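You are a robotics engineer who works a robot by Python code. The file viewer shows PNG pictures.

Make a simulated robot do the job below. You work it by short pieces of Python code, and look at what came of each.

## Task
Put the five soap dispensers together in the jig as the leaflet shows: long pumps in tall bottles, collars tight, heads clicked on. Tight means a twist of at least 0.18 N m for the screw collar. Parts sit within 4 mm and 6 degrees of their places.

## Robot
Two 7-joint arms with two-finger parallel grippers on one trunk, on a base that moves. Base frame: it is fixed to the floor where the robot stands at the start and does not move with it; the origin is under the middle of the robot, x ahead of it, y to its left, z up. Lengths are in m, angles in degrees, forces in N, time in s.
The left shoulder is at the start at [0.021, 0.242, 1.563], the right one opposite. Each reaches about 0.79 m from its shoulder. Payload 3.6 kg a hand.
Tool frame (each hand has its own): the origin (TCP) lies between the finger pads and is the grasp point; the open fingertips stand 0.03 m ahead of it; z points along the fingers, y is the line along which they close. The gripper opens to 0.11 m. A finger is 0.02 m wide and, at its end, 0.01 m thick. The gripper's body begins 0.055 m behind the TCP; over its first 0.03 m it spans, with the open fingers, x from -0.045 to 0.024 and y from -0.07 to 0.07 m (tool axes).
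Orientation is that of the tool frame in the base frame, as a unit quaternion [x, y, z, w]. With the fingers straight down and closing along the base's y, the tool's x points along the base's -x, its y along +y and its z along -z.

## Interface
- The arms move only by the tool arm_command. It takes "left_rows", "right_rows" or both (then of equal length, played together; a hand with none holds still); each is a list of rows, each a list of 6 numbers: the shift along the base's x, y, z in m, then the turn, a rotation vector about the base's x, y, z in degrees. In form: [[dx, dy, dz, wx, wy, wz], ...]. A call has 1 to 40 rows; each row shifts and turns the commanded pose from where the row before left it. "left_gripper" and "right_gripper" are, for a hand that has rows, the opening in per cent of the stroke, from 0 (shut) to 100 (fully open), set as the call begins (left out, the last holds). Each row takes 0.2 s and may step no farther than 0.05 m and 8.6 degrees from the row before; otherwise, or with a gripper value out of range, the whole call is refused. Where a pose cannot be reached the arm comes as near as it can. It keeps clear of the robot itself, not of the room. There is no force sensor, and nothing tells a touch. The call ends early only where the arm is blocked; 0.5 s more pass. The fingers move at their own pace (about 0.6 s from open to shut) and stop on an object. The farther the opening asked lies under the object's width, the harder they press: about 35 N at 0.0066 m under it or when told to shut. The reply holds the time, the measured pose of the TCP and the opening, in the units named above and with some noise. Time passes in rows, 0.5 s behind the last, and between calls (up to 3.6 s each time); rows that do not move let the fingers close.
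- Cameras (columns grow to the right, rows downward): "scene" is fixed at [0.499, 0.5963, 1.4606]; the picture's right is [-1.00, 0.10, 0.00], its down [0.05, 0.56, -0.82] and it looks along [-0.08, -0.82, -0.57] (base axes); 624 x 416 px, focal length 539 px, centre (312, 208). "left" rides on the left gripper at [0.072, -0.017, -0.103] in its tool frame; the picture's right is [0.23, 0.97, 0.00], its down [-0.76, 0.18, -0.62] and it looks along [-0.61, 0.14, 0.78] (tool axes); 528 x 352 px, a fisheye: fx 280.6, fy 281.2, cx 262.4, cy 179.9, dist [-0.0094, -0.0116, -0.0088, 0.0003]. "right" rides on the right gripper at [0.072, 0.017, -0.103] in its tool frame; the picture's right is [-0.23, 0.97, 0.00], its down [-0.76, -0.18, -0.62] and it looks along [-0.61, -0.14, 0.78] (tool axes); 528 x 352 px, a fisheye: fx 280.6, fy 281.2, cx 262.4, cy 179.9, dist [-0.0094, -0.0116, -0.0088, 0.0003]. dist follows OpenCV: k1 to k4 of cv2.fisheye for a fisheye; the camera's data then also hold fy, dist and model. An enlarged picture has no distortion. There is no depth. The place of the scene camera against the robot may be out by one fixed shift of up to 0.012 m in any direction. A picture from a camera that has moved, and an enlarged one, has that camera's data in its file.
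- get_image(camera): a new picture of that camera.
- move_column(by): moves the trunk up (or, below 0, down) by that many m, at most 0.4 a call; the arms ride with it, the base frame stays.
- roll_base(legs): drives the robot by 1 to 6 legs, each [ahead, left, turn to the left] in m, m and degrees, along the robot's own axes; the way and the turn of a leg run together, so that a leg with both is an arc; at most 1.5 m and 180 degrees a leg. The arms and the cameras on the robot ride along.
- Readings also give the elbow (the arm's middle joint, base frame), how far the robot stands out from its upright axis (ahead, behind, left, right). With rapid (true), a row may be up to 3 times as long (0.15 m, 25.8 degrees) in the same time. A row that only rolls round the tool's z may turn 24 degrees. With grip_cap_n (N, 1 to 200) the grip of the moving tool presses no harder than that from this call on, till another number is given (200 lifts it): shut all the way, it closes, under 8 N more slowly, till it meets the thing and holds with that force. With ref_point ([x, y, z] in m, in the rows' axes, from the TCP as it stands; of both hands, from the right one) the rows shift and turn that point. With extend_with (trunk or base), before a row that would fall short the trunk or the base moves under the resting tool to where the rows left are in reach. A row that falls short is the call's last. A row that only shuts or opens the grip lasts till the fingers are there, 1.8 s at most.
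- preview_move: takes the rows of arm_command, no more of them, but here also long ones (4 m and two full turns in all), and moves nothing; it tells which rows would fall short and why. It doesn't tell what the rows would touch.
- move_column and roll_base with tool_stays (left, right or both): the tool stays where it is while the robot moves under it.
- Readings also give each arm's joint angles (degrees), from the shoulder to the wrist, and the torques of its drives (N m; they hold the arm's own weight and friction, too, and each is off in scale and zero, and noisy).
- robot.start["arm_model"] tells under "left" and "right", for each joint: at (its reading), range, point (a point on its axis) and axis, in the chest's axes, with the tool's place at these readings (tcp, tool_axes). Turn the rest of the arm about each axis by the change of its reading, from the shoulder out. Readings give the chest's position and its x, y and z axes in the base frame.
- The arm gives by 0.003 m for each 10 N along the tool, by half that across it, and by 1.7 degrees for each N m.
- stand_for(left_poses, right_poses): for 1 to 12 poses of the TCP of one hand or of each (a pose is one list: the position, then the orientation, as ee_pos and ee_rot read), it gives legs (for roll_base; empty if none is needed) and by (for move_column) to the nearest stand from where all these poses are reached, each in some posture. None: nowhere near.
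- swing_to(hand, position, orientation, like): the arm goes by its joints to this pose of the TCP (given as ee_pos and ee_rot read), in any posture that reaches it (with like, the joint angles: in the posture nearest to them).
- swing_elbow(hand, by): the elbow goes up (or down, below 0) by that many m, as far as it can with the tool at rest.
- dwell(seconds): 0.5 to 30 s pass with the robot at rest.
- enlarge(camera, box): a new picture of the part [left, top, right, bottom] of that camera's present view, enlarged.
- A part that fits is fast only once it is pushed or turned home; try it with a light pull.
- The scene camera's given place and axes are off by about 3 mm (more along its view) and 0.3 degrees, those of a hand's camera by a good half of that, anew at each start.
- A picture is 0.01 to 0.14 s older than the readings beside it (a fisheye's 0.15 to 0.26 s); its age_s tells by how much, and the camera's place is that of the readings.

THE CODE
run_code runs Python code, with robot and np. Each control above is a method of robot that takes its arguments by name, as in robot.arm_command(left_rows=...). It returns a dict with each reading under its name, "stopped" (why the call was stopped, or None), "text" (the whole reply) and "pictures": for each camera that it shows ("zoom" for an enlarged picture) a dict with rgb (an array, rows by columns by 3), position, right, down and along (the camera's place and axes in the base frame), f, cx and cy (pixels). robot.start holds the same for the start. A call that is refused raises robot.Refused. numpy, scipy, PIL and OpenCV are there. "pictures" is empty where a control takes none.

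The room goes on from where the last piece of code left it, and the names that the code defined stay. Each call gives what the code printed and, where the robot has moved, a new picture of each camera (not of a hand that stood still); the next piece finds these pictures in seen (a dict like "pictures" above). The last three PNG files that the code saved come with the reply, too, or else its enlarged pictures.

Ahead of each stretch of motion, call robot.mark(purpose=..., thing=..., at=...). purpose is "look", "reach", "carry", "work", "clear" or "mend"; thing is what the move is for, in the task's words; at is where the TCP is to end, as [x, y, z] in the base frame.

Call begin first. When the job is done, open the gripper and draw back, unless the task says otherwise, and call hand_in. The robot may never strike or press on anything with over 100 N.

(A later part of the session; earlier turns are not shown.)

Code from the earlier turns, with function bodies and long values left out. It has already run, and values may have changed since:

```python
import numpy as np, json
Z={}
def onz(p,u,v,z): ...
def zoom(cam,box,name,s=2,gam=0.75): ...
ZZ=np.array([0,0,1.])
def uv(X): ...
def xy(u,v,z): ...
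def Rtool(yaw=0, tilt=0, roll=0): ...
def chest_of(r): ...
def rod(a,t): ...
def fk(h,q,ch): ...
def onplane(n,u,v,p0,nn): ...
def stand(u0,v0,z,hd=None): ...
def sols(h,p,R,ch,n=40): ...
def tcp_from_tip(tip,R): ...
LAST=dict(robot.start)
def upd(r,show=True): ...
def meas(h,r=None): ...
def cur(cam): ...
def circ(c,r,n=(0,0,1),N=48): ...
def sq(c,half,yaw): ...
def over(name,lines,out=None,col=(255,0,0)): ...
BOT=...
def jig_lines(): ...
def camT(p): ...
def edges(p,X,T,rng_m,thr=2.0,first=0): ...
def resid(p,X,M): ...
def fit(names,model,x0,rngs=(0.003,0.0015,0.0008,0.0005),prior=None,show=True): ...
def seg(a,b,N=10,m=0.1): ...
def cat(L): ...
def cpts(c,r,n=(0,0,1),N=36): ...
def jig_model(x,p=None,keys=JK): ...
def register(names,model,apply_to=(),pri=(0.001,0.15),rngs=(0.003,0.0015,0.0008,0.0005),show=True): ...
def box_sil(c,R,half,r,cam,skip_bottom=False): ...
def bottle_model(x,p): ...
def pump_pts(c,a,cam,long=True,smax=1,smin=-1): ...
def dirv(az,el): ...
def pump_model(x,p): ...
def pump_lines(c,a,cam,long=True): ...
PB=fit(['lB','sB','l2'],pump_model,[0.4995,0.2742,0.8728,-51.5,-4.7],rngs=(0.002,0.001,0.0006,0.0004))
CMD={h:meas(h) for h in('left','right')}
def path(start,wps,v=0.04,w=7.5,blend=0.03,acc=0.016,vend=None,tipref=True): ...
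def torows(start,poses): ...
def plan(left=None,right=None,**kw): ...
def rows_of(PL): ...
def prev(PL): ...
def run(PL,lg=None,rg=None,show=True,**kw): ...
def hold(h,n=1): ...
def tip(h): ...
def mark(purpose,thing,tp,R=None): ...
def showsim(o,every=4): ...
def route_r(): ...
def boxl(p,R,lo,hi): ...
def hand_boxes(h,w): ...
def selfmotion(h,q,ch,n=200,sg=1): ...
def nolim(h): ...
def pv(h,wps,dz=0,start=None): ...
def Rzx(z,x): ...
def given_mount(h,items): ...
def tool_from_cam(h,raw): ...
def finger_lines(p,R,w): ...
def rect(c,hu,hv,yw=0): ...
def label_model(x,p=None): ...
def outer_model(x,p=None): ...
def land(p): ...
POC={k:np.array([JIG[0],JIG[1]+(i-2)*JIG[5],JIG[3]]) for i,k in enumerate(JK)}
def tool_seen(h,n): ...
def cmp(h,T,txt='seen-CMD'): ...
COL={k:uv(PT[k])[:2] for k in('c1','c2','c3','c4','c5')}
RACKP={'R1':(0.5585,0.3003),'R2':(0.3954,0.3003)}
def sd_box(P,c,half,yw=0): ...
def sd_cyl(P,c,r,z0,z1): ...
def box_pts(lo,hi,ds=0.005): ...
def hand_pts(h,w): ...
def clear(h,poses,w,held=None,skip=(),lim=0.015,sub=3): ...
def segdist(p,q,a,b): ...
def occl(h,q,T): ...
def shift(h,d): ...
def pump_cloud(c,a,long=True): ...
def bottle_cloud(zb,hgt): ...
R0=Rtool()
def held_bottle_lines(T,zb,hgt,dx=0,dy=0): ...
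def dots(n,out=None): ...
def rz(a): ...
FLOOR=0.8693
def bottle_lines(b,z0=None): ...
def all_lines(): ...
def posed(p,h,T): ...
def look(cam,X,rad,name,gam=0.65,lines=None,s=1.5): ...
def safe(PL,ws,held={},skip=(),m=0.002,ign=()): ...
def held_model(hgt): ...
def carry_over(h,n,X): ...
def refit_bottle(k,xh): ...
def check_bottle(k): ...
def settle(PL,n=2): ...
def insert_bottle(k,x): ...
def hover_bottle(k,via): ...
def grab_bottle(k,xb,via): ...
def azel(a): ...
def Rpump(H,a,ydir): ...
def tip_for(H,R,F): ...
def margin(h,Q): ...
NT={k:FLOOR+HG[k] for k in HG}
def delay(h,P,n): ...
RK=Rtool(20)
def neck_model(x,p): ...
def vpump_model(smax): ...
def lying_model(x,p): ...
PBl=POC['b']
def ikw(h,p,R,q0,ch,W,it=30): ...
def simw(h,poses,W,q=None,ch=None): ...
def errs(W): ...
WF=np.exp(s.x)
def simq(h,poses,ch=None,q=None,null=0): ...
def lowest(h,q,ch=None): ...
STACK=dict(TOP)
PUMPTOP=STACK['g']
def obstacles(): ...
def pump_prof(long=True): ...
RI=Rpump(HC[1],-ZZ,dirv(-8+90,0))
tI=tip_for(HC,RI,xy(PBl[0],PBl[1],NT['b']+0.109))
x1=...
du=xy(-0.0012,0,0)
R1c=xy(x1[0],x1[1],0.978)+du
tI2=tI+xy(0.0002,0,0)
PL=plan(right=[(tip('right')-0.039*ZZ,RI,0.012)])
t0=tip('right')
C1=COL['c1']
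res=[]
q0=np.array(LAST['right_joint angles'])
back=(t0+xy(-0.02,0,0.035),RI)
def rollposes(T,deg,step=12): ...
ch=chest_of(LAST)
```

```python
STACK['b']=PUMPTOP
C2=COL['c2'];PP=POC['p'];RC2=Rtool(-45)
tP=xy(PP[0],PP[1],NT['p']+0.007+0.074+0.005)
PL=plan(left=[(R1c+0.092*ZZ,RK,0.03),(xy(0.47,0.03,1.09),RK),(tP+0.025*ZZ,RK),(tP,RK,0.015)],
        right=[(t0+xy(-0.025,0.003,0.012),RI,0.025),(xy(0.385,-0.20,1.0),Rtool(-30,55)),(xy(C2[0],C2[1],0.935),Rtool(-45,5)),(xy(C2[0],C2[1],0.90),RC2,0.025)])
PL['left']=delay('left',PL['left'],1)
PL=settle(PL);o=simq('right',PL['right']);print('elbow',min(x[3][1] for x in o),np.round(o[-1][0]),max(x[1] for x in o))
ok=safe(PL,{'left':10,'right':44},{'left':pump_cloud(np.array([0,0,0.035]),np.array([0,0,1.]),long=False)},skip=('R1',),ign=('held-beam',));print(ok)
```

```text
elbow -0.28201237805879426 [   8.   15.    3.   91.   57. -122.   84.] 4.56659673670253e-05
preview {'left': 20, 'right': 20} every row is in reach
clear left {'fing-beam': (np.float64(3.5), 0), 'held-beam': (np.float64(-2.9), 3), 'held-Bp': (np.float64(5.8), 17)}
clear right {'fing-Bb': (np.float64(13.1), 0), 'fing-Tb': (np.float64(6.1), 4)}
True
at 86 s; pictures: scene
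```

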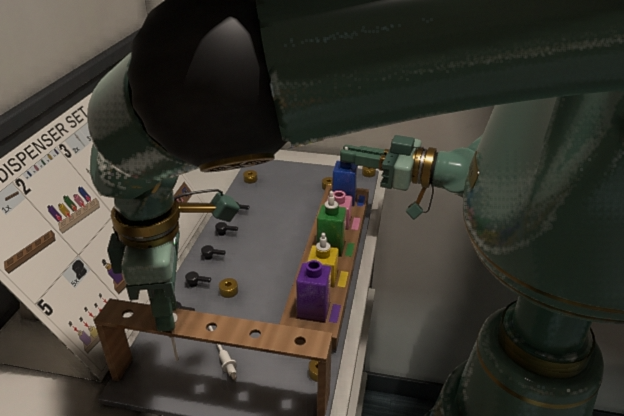

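```python
PL=plan(left=[(R1c+0.092*ZZ,RK,0.03),(xy(0.47,0.03,1.09),RK),(tP+0.025*ZZ,RK),(tP,RK,0.015)],
        right=[(t0+xy(-0.036,0.004,0.008),RI,0.025),(xy(0.38,-0.20,1.0),Rtool(-30,55)),(xy(C2[0],C2[1],0.935),Rtool(-45,5)),(xy(C2[0],C2[1],0.90),RC2,0.025)])
PL=settle(PL);o=simq('right',PL['right']);print('elbow',min(x[3][1] for x in o),np.round(o[-1][0]),max(x[1] for x in o))
if safe(PL,{'left':10,'right':44},{'left':pump_cloud(np.array([0,0,0.035]),np.array([0,0,1.]),long=False)},skip=('R1',),ign=('held-beam',)) and min(x[3][1] for x in o)>-0.31:
    mark('reach','short pump in the rack',R1c)
    r=run({**hold('left'),**hold('right')},lg=0,rg=44)
    assert 0.007<r['left_grip_width']<0.012
    del RACKP['R1']
    mark('carry','short pump into the pink bottle',xy(PP[0],PP[1],NT['p']+0.005));run(PL)
    look('left',xy(PP[0],PP[1],0.965),0.04,'lH');look('scene',xy(PP[0],PP[1]-0.02,0.99),0.06,'sH')
    for n in('lH','sH'): over(n,pump_lines(tP-0.005*ZZ,-ZZ,Z[n]['position'],False)+bottle_lines(BOT['p'],FLOOR)[:2])
    look('right',xy(C2[0],C2[1],0.875),0.035,'rc',lines=[circ(xy(C2[0],C2[1],0.8777),r_) for r_ in(0.015,0.0056)])
```

```text
elbow -0.2823340241908944 [   8.   15.    3.   91.   57. -121.   84.] 4.3410958447127036e-05
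preview {'left': 19, 'right': 19} every row is in reach
clear left {'fing-beam': (np.float64(6.9), 0), 'held-beam': (np.float64(-2.9), 2), 'held-Bp': (np.float64(5.8), 16)}
clear right {'fing-Bb': (np.float64(12.7), 0), 'fing-Tb': (np.float64(12.3), 0)}
left t 86.4 tip [0.5607 0.3012 0.9778] err mm [ 1.  -1.  -0.2] deg [ 0.22  0.07 -0.04] w 0.0085 
    q [86.2, 23.4, -122.7, 76.0, -103.7, 64.9, -124.9] tq [12.48, 0.64, 5.85, -2.04, -0.29, 0.13, -0.11] elbow [0.392 0.472 1.361] chest z 1.4025
right t 86.4 tip [ 0.413  -0.1297  0.9946] err mm [ 0.7 -1.  -0.6] deg [ 0.08  0.01 -0.19] w 0.0436 
    q [-20.3, 34.7, -41.1, 103.2, -78.1, -68.8, 139.6] tq [1.27, 4.7, 1.92, 5.94, -0.66, -0.62, -0.02] elbow [ 0.022 -0.274  1.148] chest z 1.4025
left t 90.5 tip [ 0.4066 -0.0539  1.038 ] err mm [ 1.5 -1.   0.5] deg [ 0.22  0.07 -0.04] w 0.0085 
    q [79.5, -23.6, -107.3, 62.0, -119.9, 88.4, -98.1] tq [9.56, -1.54, 6.15, -0.99, -0.19, 0.16, -0.12] elbow [0.367 0.221 1.339] chest z 1.4049
right t 90.5 tip [ 0.4512 -0.2164  0.8996] err mm [ 1.1 -0.6 -0.4] deg [ 0.17  0.2  -0.21] w 0.0436 
    q [7.9, 16.2, 1.9, 90.4, 57.4, -120.8, 84.9] tq [8.37, 4.92, 2.02, 6.26, -0.03, 0.06, 0.0] elbow [ 0.161 -0.198  1.113] chest z 1.4049
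at 90 s; pictures: scene, right, left, lH.png, sH.png, rc.png
```

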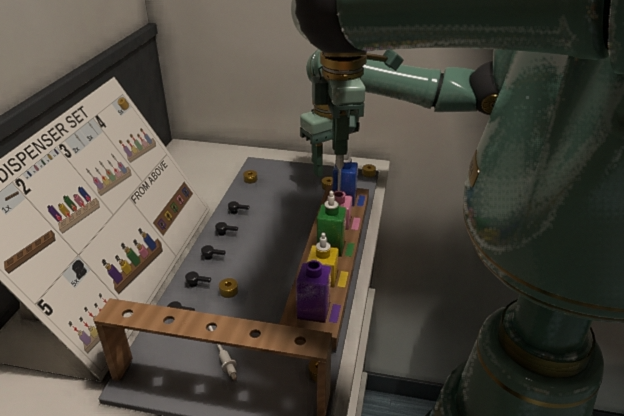

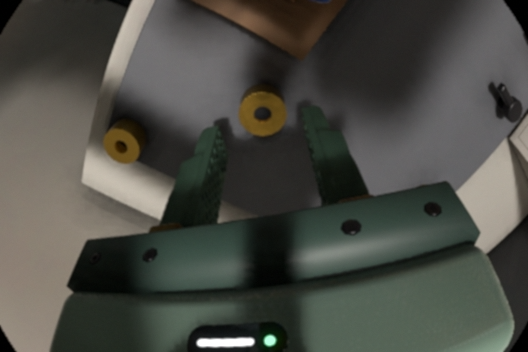

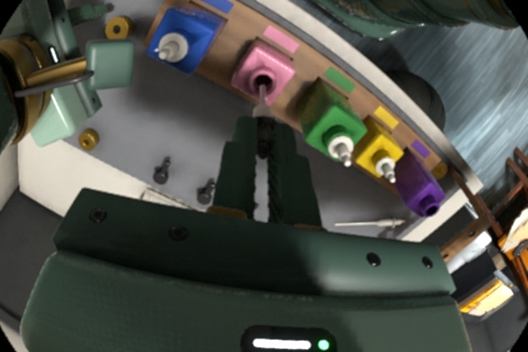

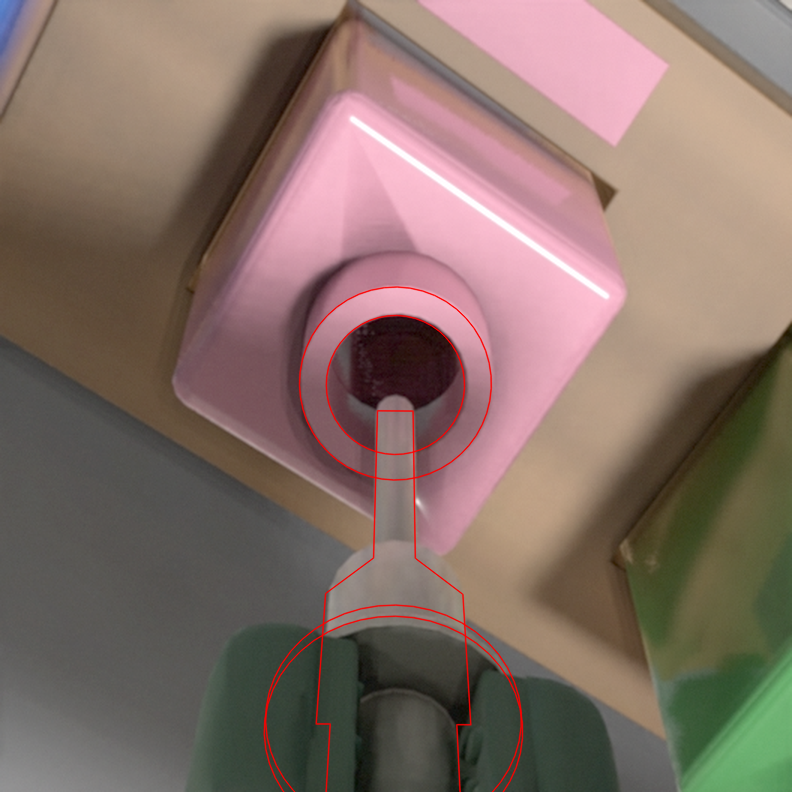

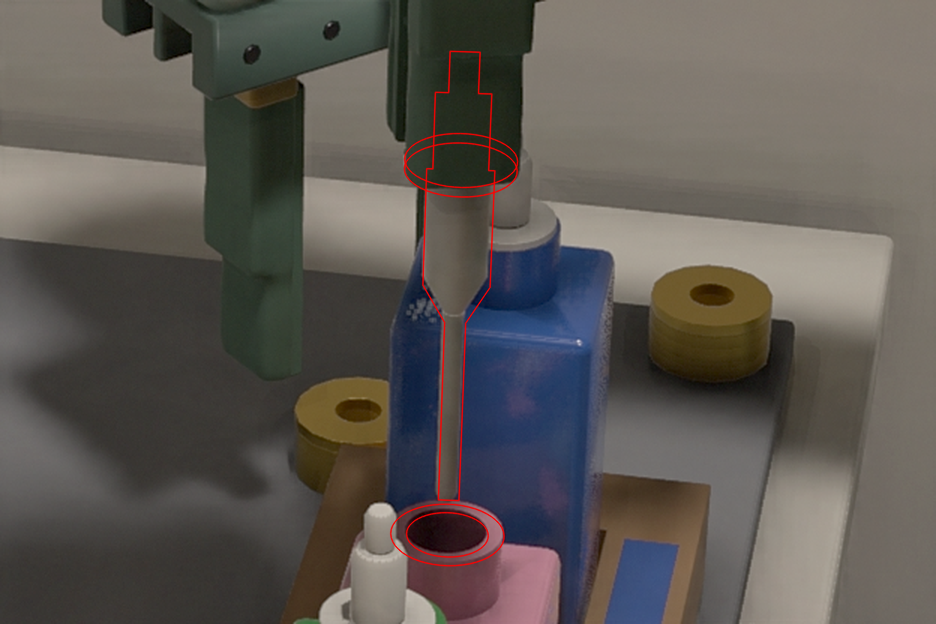

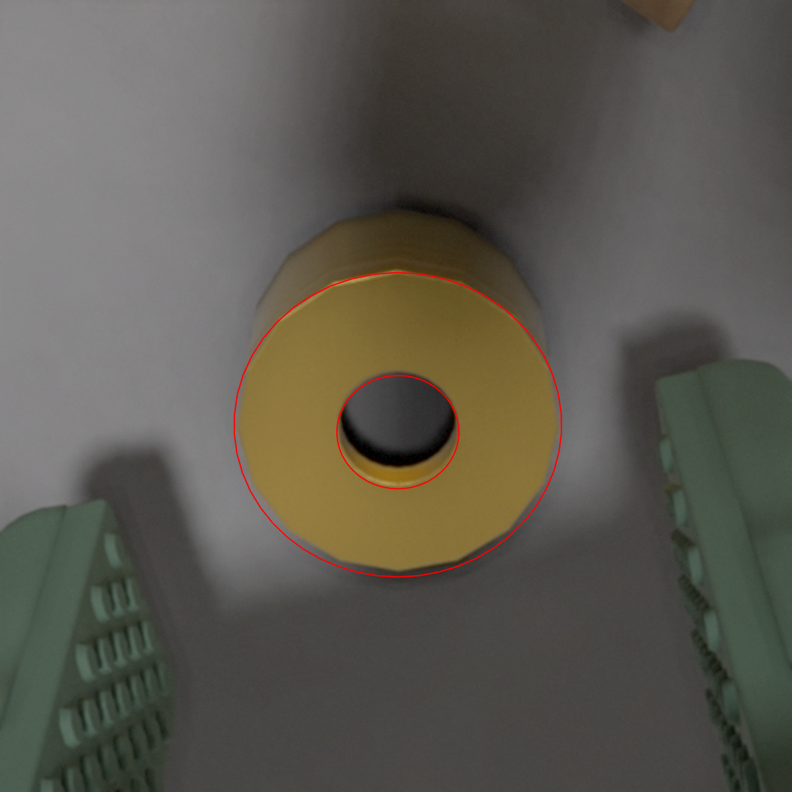

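```python
def collar_model(x,p): return cat([cpts(xy(*x[:3]),0.0146,N=48),cpts(xy(*x[:3]),0.0055)])
xc2=fit(['rc'],collar_model,[C2[0],C2[1],0.8777],rngs=(0.001,0.0006,0.0004),prior=[0.005,0.005,0.0003])
tl=tip('left')+xy(-0.0004,0,0);tl[2]=0;tc=xy(xc2[0],xc2[1],0.8647)
PL=settle(plan(left=[(tl+(NT['p']+0.04)*ZZ,RK,0.025),(tl+(NT['p']+0.004)*ZZ,RK,0.012)],right=[(tc,RC2,0.012)],blend=0.008),1)
if safe(PL,{'left':9,'right':44},ign=('fing-Bp',)):
    mark('carry','short pump into the pink bottle',tl+(NT['p']+0.004)*ZZ);run(PL)
    look('left',xy(PP[0],PP[1],0.955),0.03,'lH',lines=[]);look('right',tc,0.035,'rc',lines=[])
    look('scene',xy(0.51,0.26,0.87),0.07,'sB');over('sB',pump_lines(xy(*PB[:3]),dirv(*PB[3:]),Z['sB']['position']))
```

```text
fit ['rc'] [ 0.4501 -0.2156  0.8773] n 85 inl 1.00 med 0.07mm
preview {'left': 7, 'right': 7} left hand would fall short: row 5, 6 (row 5: joint 2 at its end (1 is at the shoulder); short by 0.011 m and 0.0 degrees; the last pose is in reach with the trunk moved by -0.05 m; with extend_with the robot looks for a place from which the rows are in reach)
clear left {'fing-Bp': (np.float64(4.0), 5)}
clear right {'cam-Tb': (np.float64(-3.6), 3), 'fing-c2': (np.float64(6.9), 3), 'fing-mat': (np.float64(2.7), 3), 'cam-Bb': (np.float64(9.2), 3)}
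NOT SAFE - not run
at 90 s; pictures: scene
```

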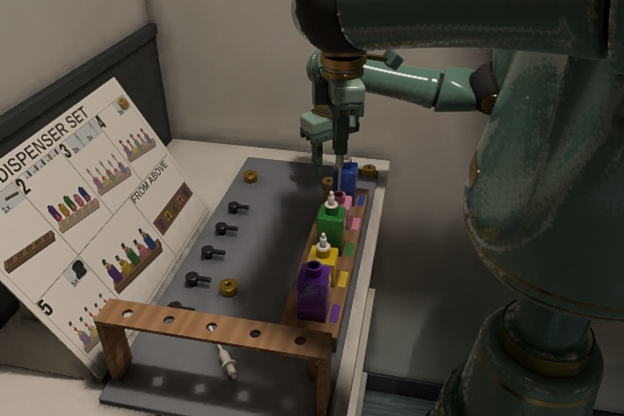

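```python
mark('carry','short pump into the pink bottle',tl+(NT['p']+0.004)*ZZ)
r=upd(robot.move_column(by=-0.07,tool_stays='both'));print(r['text'])
for h in CMD:
    p,R=meas(h);print(h,'drift',uv(p-CMD[h][0])*1000,(R*CMD[h][1].inv()).as_rotvec(degrees=True))
```

```text
left uv [ 0.407  -0.0539  1.0687] w 0.0085 q [89.5, -21.6, -101.6, 70.2, -118.0, 95.2, -96.6] elbow [0.389 0.23  1.312]
right uv [ 0.4512 -0.216   0.9303] w 0.0436 q [10.2, 12.5, 8.4, 103.7, 72.2, -147.9, 99.9] elbow [ 0.177 -0.184  1.039]
t: 92.2
left_ee_pos: [0.3728, -0.1719, 1.0687]
left_ee_rot: [-0.024, 1.0, 0.003, 0.0]
left_grip_width: 0.0085
left_joint angles: [89.5, -21.6, -101.6, 70.2, -118.0, 95.2, -96.6]
left_joint torques: [8.63, -0.58, 6.48, -1.82, -0.37, 0.08, -0.04]
left_elbow: [0.4394, 0.105, 1.3118]
right_ee_pos: [0.3671, -0.3399, 0.9303]
right_ee_rot: [0.518, 0.855, 0.0, -0.001]
right_grip_width: 0.0436
right_joint angles: [10.2, 12.5, 8.4, 103.7, 72.2, -147.9, 99.9]
right_joint torques: [8.57, 5.13, 1.15, 5.69, -0.07, 0.06, -0.04]
right_elbow: [0.1149, -0.2278, 1.0393]
trunk travel left (down, up): [-0.446, 0.317]
robot x, y, heading: [0.1061, 0.105, -17.4]
stands out: [0.439, 0.311, 0.311, 0.403]
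chest position: [0.1227, 0.0977, 1.3354]
chest axes: [[0.9537, -0.2971, -0.0476], [0.2974, 0.9547, 0.0002], [0.0454, -0.0143, 0.9989]]
left drift [ 1.8714 -0.916   1.2   ] [ 0.3436  0.0084 -0.0382]
right drift [ 1.0447 -0.1727  0.3   ] [ 0.0592  0.0981 -0.2068]
at 92 s; pictures: scene
```

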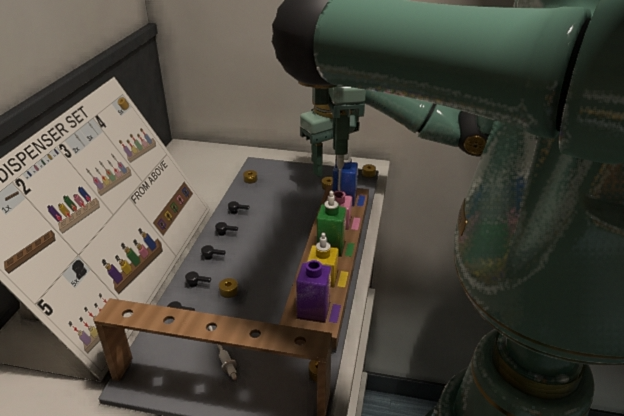

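```python
look('left',xy(PP[0],PP[1],0.965),0.04,'lH');look('right',xy(C2[0],C2[1],0.875),0.035,'rc')
xn=fit(['lH'],neck_model,[PP[0],PP[1],NT['p']],rngs=(0.002,0.001,0.0006,0.0004),prior=[0.005,0.005,0.0001]);print('neck',(xn[:2]-PP[:2])*1000)
xc2=fit(['rc'],collar_model,[C2[0],C2[1],0.8777],rngs=(0.002,0.001,0.0006,0.0004),prior=[0.005,0.005,0.0003])
RC2=Rtool(-20)
tl=xy(xn[0]-0.0004,xn[1],0);tc=xy(xc2[0],xc2[1],0.8647)
PL=settle(plan(left=[(tl+(NT['p']+0.04)*ZZ,RK,0.025),(tl+(NT['p']+0.004)*ZZ,RK,0.012)],right=[(tc+0.025*ZZ,RC2),(tc,RC2,0.012)],blend=0.008),1)
print(simq('right',PL['right'])[-1])
if np.abs(xn[:2]-PP[:2]).max()<0.002 and safe(PL,{'left':9,'right':44},ign=('fing-Bp',)):
    run(PL)
    look('left',xy(PP[0],PP[1],0.955),0.03,'lH',lines=[]);look('right',tc,0.035,'rc',lines=[])
    look('scene',xy(0.51,0.26,0.87),0.07,'sB');over('sB',pump_lines(xy(*PB[:3]),dirv(*PB[3:]),Z['sB']['position']))
```

```text
fit ['lH'] [ 0.4045 -0.0531  0.9515] n 69 inl 0.99 med 0.03mm
neck [-0.5564 -0.0938]
fit ['rc'] [ 0.4494 -0.2156  0.8757] n 85 inl 0.99 med 0.06mm
(array([   7.8667,   19.1949,    0.9881,   98.5253,   66.7284, -130.217 ,   68.9839]), np.float64(6.853770436194025e-08), np.float64(8.222555109653823e-05), array([ 0.1628, -0.215 ,  1.0441]))
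preview {'left': 9, 'right': 9} every row is in reach
clear left {'fing-Bp': (np.float64(4.0), 5)}
clear right {'fing-jig': (np.float64(6.6), 7), 'fing-c2': (np.float64(7.0), 7), 'fing-mat': (np.float64(2.7), 7)}
left t 94.1 tip [ 0.405  -0.0532  0.9563] err mm [ 0.9 -0.3  0.8] deg [ 0.22  0.07 -0.04] w 0.0085 
    q [79.6, -23.6, -108.4, 63.2, -120.7, 87.2, -95.9] tq [9.04, -2.62, 6.15, -1.25, -0.26, 0.16, -0.12] elbow [0.375 0.22  1.263] chest z 1.3353
right t 94.1 tip [ 0.4494 -0.2153  0.8653] err mm [0.  0.4 0.6] deg [ 0.    0.   -0.13] w 0.0436 
    q [7.9, 19.0, 1.1, 98.6, 66.6, -130.4, 69.1] tq [7.97, 5.87, 2.73, 6.12, 0.0, 0.04, -0.03] elbow [ 0.164 -0.213  1.042] chest z 1.3353
at 94 s; pictures: scene, right, left, lH.png, rc.png, sB.png
```

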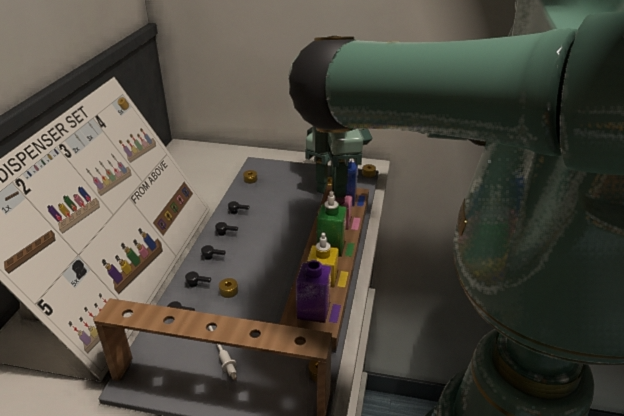

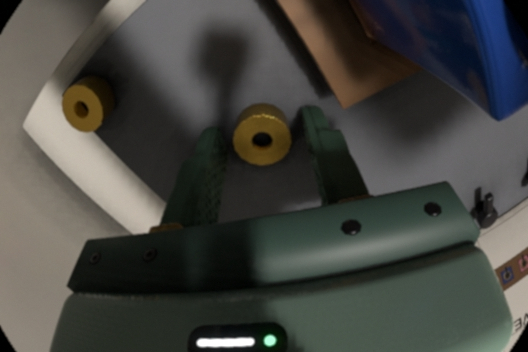

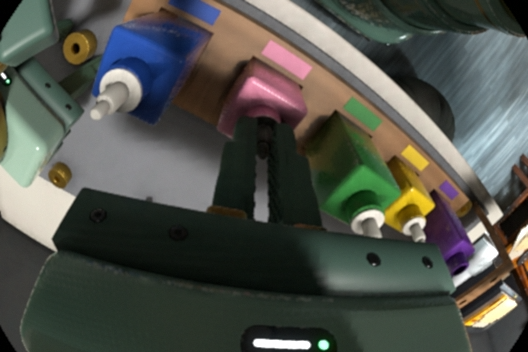

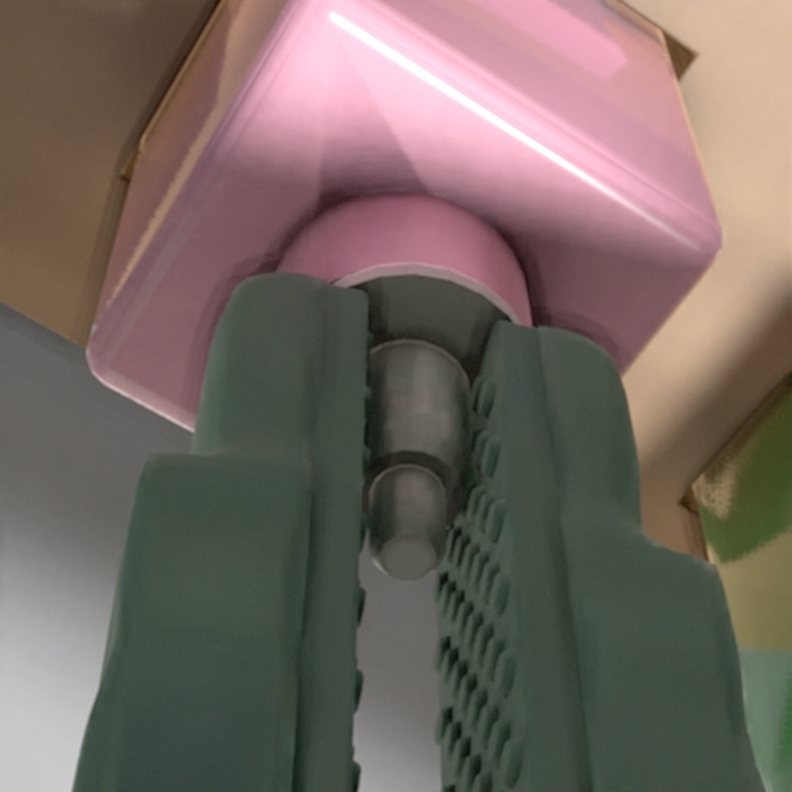

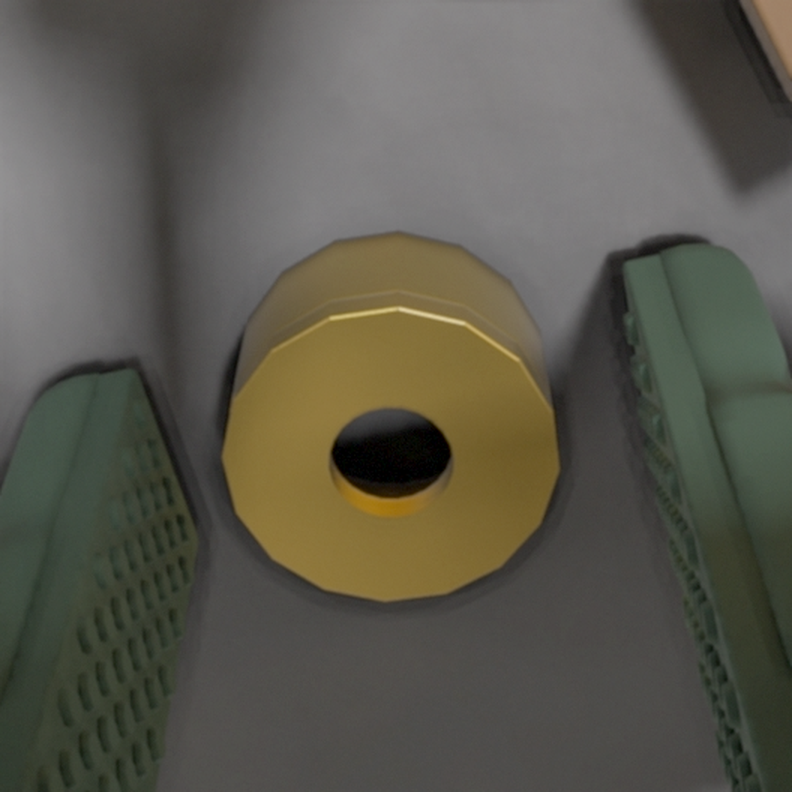

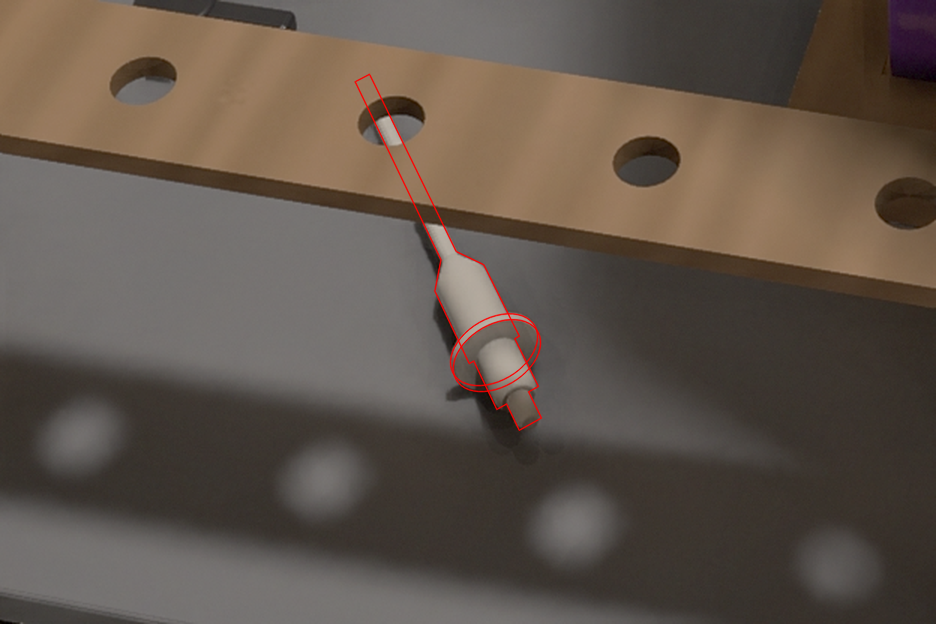

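```python
zoom('left',[380,130,528,330],'e4',gam=0.55)
zoom('scene',[0,300,330,416],'e5',gam=0.45)
over('f2',[np.array([xy(0.338,0.41,z),xy(0.338,0.9,z)]) for z in(0.85,)]+[np.array([xy(u,0.41,z),xy(u,0.9,z)]) for u,z in((0.4,0.6),)])
for z in(0.5,0.6,0.7,0.8,0.85): print(z,uv(onz('f2',715,165,z)),uv(onz('f2',1050,535,z)),uv(onz('r2',985,445,z)),uv(onz('r2',1056,400,z)))
```

```text
0.5 [0.4013 0.716  0.5   ] [0.4654 1.0663 0.5   ] [0.4613 1.0144 0.5   ] [0.4185 1.0339 0.5   ]
0.6 [0.3863 0.6315 0.6   ] [0.4425 0.9391 0.6   ] [0.44   0.8455 0.6   ] [0.4027 0.8624 0.6   ]
0.7 [0.3712 0.5471 0.7   ] [0.4196 0.8119 0.7   ] [0.4187 0.6766 0.7   ] [0.387 0.691 0.7  ]
0.8 [0.3561 0.4627 0.8   ] [0.3967 0.6848 0.8   ] [0.3974 0.5077 0.8   ] [0.3712 0.5196 0.8   ]
0.85 [0.3485 0.4205 0.85  ] [0.3853 0.6212 0.85  ] [0.3868 0.4232 0.85  ] [0.3634 0.4339 0.85  ]
at 94 s; pictures: e4.png, e5.png, f2.png
```

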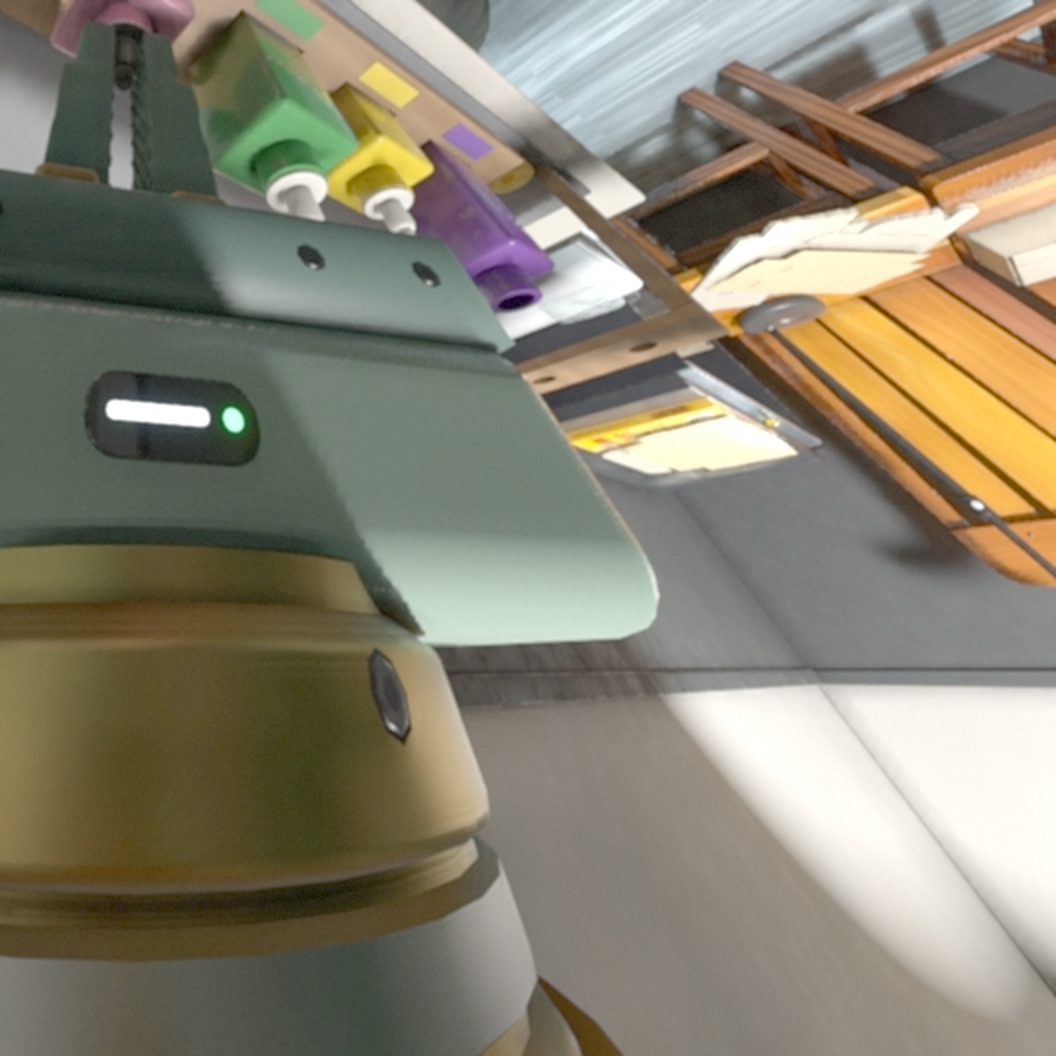

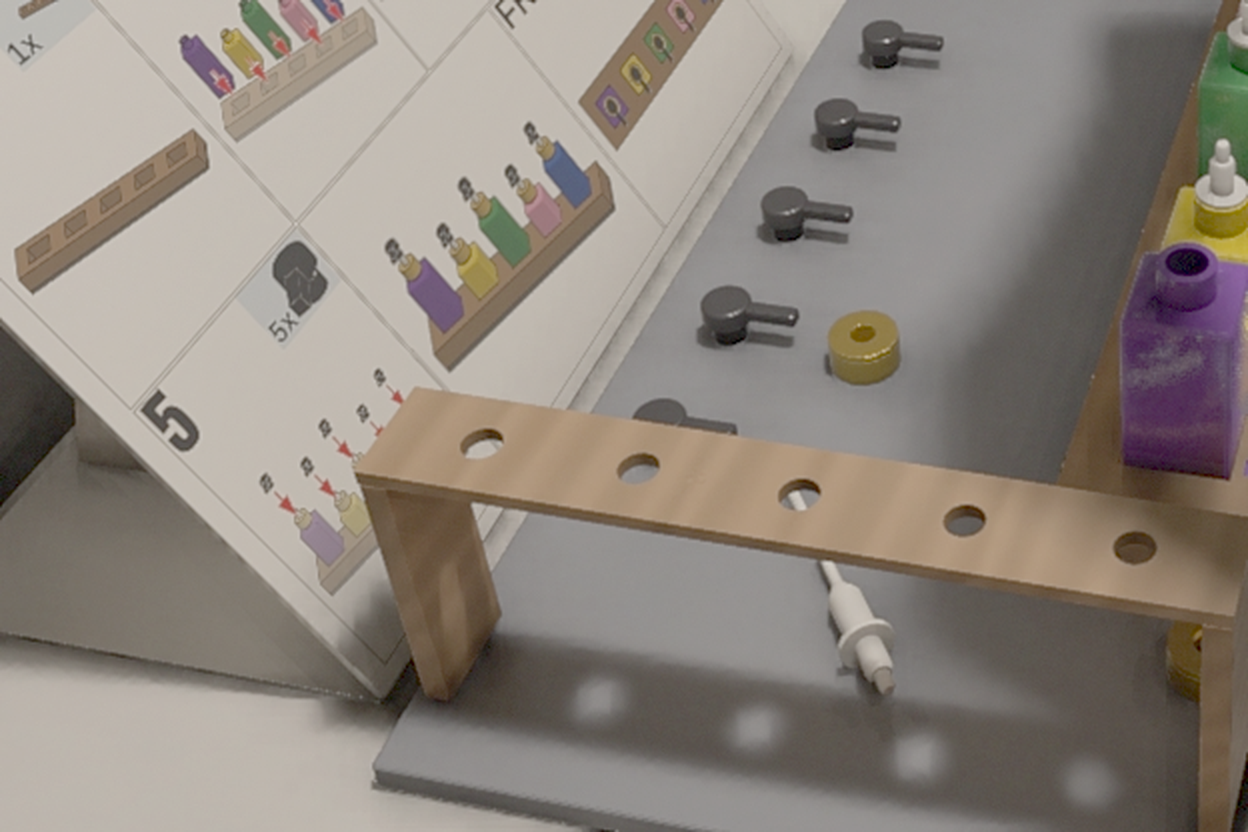

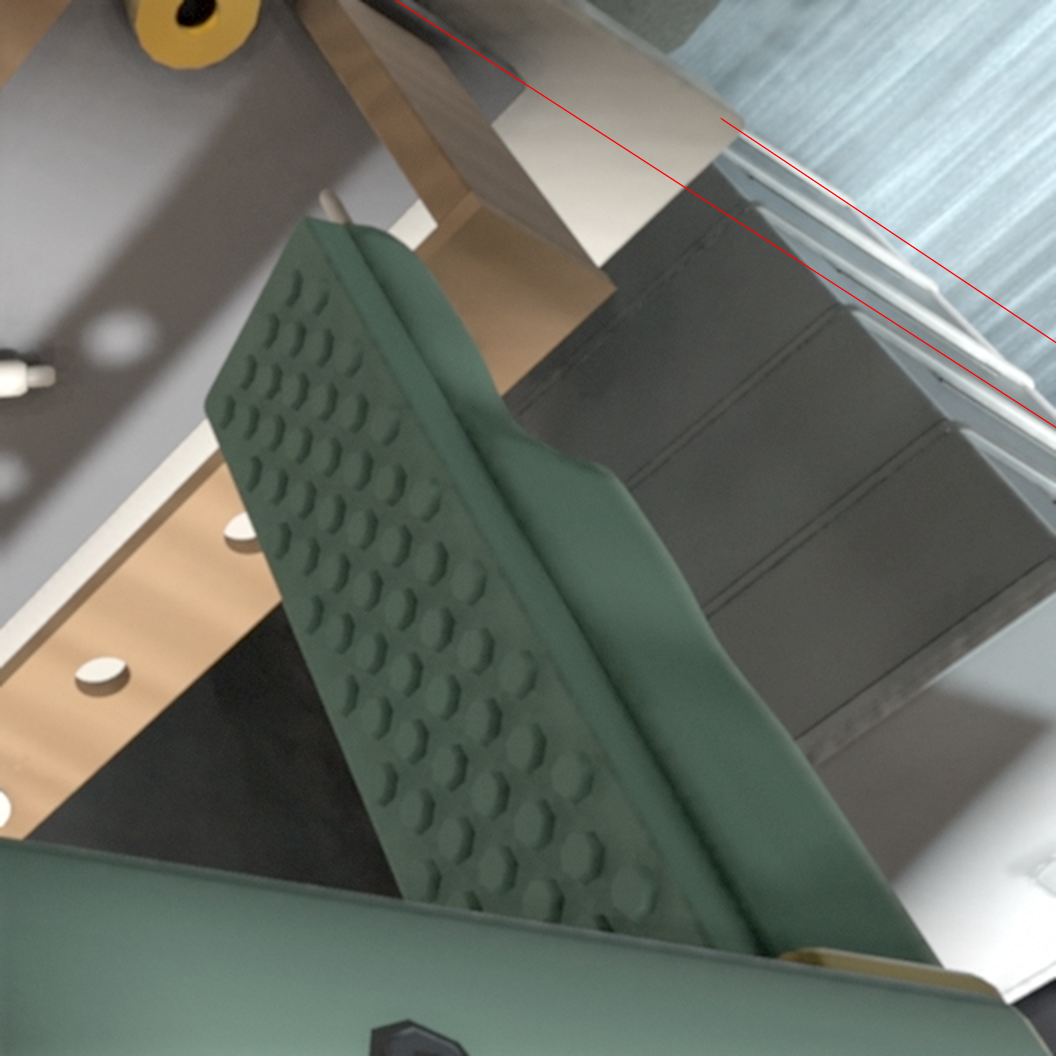

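```python
STACK['p']=PUMPTOP
aB=dirv(PB[3],-4.6);FB=xy(PB[0],PB[1]+0.001,0.8724);hB=np.cross(aB,np.cross(ZZ,aB))
tipB=FB-0.0071*aB+0.0005*hB
for t_ in(56,59,62,65):
    RB=Rtool(PB[3],t_,180);print(t_,end=' ');clear('left',[(tcp_from_tip(tipB,RB),RB)],24,lim=0.03)
RB=Rtool(PB[3],60,180);zB=RB.apply(ZZ);HB=(RB.inv().apply(FB-tcp_from_tip(tipB,RB)),RB.inv().apply(aB));print(HB)
tl0=tip('left');PV=POC['v']
for mid in[Rtool(80,0),Rtool(100,-20),Rtool(60,-20)]:
    W=[(tl0+0.062*ZZ,RK),(xy(0.45,0.18,1.04),mid),(xy(0.45,0.39,1.03),Rtool(PB[3],45,180)),(tipB-0.125*zB,RB),(tipB-0.045*zB,RB),(tipB,RB)]
    o=simq('left',path(CMD['left'],W));print(np.round(o[-1][0]),o[-1][3],max(x[1] for x in o),margin('left',[x[0] for x in o]).round(),'max step',np.abs(np.diff([x[0] for x in o],axis=0)).max(0).round());print(pv('left',W))
```

```text
56 clear left {'fing-mat': (np.float64(3.2), 0), 'body-mat': (np.float64(22.8), 0), 'body-beam': (np.float64(1.4), 0), 'body-leg1': (np.float64(18.3), 0), 'wrist-beam': (np.float64(19.4), 0), 'cam-beam': (np.float64(24.4), 0)}
59 clear left {'fing-mat': (np.float64(2.9), 0), 'body-mat': (np.float64(17.7), 0), 'body-beam': (np.float64(7.7), 0), 'body-leg1': (np.float64(18.3), 0), 'wrist-beam': (np.float64(23.7), 0), 'cam-beam': (np.float64(25.1), 0)}
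62 clear left {'fing-mat': (np.float64(2.6), 0), 'body-mat': (np.float64(12.6), 0), 'body-beam': (np.float64(14.2), 0), 'body-leg1': (np.float64(18.3), 0), 'wrist-beam': (np.float64(28.7), 0), 'cam-beam': (np.float64(26.9), 0)}
65 clear left {'fing-mat': (np.float64(2.4), 0), 'body-mat': (np.float64(7.5), 0), 'body-beam': (np.float64(20.7), 0), 'body-leg1': (np.float64(18.3), 0), 'cam-beam': (np.float64(29.5), 0)}
(array([ 0.0026, -0.    ,  0.0366]), array([0.4289, 0.    , 0.9033]))
[ 37.  53. -86.  96. -98.  -6. -30.] [0.2301 0.603  1.162 ] 3.9478389546455596e-05 [83.  0. 40. 15. 31. 64. 76.] max step [ 9.  8. 19.  7.  8. 18. 12.]
every row is in reach
[ 40.  53. -90.  96. -94.  -8. -31.] [0.2365 0.6032 1.167 ] 1.7350090476934787e-05 [84.  0. 40. 14. 29. 71. 76.] max step [22. 10. 34.  7. 10. 20. 11.]
every row is in reach
[ 46.  53. -98.  96. -88. -12. -32.] [0.2499 0.6025 1.1771] 3.5832913846886827e-05 [84.  0. 39. 17. 43. 71. 76.] max step [20. 10. 32.  9.  9. 20.  9.]
every row is in reach
at 94 s; pictures: scene
```

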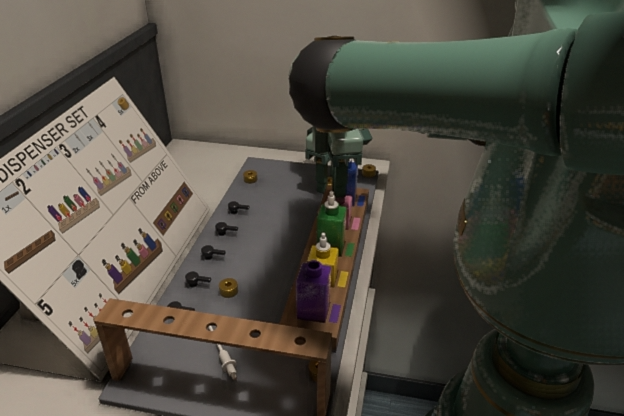

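```python
def smin(h,q):
    x,T,P,A=fk(h,q,chest_of(LAST));return np.linalg.svd(np.r_[np.cross(A,x-P).T,0.2*A.T])[1][-1]
RB=Rtool(PB[3],62,180);zB=RB.apply(ZZ);HB=(RB.inv().apply(FB-tcp_from_tip(tipB,RB)),RB.inv().apply(aB))
W=[(tl0+0.062*ZZ,RK,0.03),(xy(0.45,0.17,1.04),Rtool(60,-20)),(xy(0.45,0.385,1.025),Rtool(PB[3],48,180)),(tipB-0.125*zB,RB),(tipB-0.045*zB,RB,0.025)]
PL=settle(plan(left=W,blend=0.05));o=simq('left',PL['left']+path(PL['left'][-1],[(tipB,RB,0.012)]))
for x_ in o[-16:]: print(np.round(x_[0]),round(smin('left',x_[0]),3))
print(safe(PL,{'left':22}))
qB=o[-1][0];st=(tcp_from_tip(tipB,RB),RB)
for yw in(128,90,60,30):
    RI=Rpump(HB[1],-ZZ,dirv(yw+90,0));tI=tip_for(HB,RI,xy(PV[0],PV[1],NT['v']+0.109))
    W2=[(tipB+xy(-0.003,0.006,0.012),RB,0.015),(tipB+xy(-0.035,0.135,0.06),RB),(xy(0.46,0.40,1.10),Rtool(PB[3],25,180)),(tI+xy(0.01,0.06,0.015),RI),(tI,RI),(tI-0.109*ZZ,RI)]
    Pp=path(st,W2);o2=simq('left',Pp,q=qB);print(yw,len(Pp),np.round(o2[-1][0]),o2[-1][3],max(x[1] for x in o2),margin('left',[x[0] for x in o2]).round(),uv(RI.apply(ZZ)))
```

```text
[  43.   80.  -69.  126. -107.   34.  -32.] 0.04
[  40.   84.  -70.  126. -106.   25.  -26.] 0.029
[  37.   84.  -74.  124. -101.   12.  -27.] 0.014
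[  55.   79. -104.  118. -119.   -7.   -3.] 0.012
[  47.   75. -100.  112. -115.  -16.   -6.] 0.023
[  44.   71.  -99.  109. -112.  -18.   -9.] 0.025
[  43.   67.  -96.  106. -109.  -16.  -12.] 0.023
[  41.   63.  -94.  103. -106.  -14.  -15.] 0.022
[  41.   61.  -93.  102. -106.  -14.  -17.] 0.021
[  41.   61.  -93.  102. -106.  -14.  -17.] 0.021
[  41.   61.  -93.  102. -106.  -14.  -17.] 0.021
[  40.   59.  -92.  100. -105.  -13.  -17.] 0.02
[  40.   58.  -92.   99. -105.  -13.  -18.] 0.02
[  40.   56.  -91.   97. -104.  -12.  -19.] 0.02
[  40.   54.  -91.   96. -104.  -12.  -19.] 0.019
[  40.   53.  -91.   94. -104.  -11.  -19.] 0.019
preview {'left': 28} every row is in reach
clear left {'fing-Bp': (np.float64(7.4), 0), 'fing-Tp': (np.float64(5.4), 0), 'body-beam': (np.float64(14.2), 25)}
True
128 23 [ 101.   -3. -128.   90.  -90.   85.    3.] [0.4178 0.3297 1.3621] 0.0010543762487300586 [ 43.  20.   1.  15.   7.  68. 128.] [-0.2445  0.313  -0.9178]
90 24 [ 105.   -9. -131.   98. -100.   83.  -17.] [0.4094 0.2982 1.3823] 0.006874087069034518 [ 42.  14.   1.  14.   9.  72. 136.] [-0.      0.3971 -0.9178]
60 27 [ 108.  -11. -132.  108. -112.   79.  -29.] [0.4051 0.2914 1.3965] 0.006421653058235819 [ 43.  12.   1.  13.  10.  77. 132.] [ 0.1986  0.3439 -0.9178]
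30 30 [ 111.  -10. -134.  118. -127.   72.  -40.] [0.4032 0.297  1.4109] 0.007258307756457015 [ 40.  13.   0.  10.   9.  86. 118.] [ 0.3439  0.1986 -0.9178]
at 94 s; pictures: scene
```

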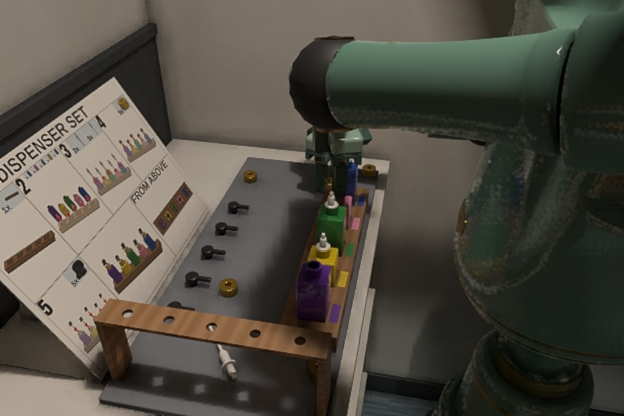

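```python
W=[(tl0+0.062*ZZ,RK,0.03),(xy(0.45,0.17,1.04),Rtool(60,-20)),(xy(0.45,0.385,1.025),Rtool(PB[3],48,180)),(tipB-0.125*zB,RB),(tipB-0.085*zB,RB,0.025)]
PL=settle(plan(left=W,blend=0.05))
if safe(PL,{'left':24}):
    mark('clear','short pump in the pink bottle',tl0+0.06*ZZ)
    r=run({**hold('left'),**hold('right')},lg=24,rg=0)
    mark('reach','long pump under the rack',tipB,RB);run(PL)
    look('left',FB+0.015*aB,0.045,'lB',lines=[]);over('lB',pump_lines(FB,aB,Z['lB']['position']))
    look('scene',xy(0.47,0.31,0.93),0.13,'sB',s=2);over('sB',sum([boxl(*CMD['left'],*b_) for b_ in hand_boxes('left',0.024)],[]))
```

```text
preview {'left': 26} every row is in reach
clear left {'fing-Bp': (np.float64(7.5), 0), 'fing-Tp': (np.float64(5.6), 0)}
left t 94.7 tip [ 0.4051 -0.054   0.9557] err mm [ 1.  -1.1  0.2] deg [ 0.33  0.11 -0.04] w 0.0236 
    q [79.5, -23.7, -108.4, 63.1, -120.7, 87.2, -95.9] tq [8.69, -2.28, 6.26, -1.08, -0.3, 0.16, -0.08] elbow [0.373 0.222 1.263] chest z 1.3353
right t 94.7 tip [ 0.4498 -0.2157  0.8657] err mm [ 0.4 -0.   1. ] deg [ 0.    0.   -0.13] w 0.029 
    q [8.0, 19.0, 1.2, 98.6, 66.7, -130.5, 69.1] tq [8.89, 5.23, 2.61, 6.07, 0.07, -0.12, 0.02] elbow [ 0.164 -0.213  1.042] chest z 1.3353
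left t 100.3 tip [0.4517 0.3381 0.9147] err mm [ 2.4 -0.9  1.3] deg [-0.13  0.29  0.1 ] w 0.0236 
    q [4.3, 62.5, -47.1, 107.4, -52.9, 10.4, -92.1] tq [1.78, 9.32, 4.98, 2.66, -0.18, 0.11, -0.05] elbow [0.132 0.64  1.17 ] chest z 1.3327
at 100 s; pictures: scene, right, left, lB.png, sB.png
```

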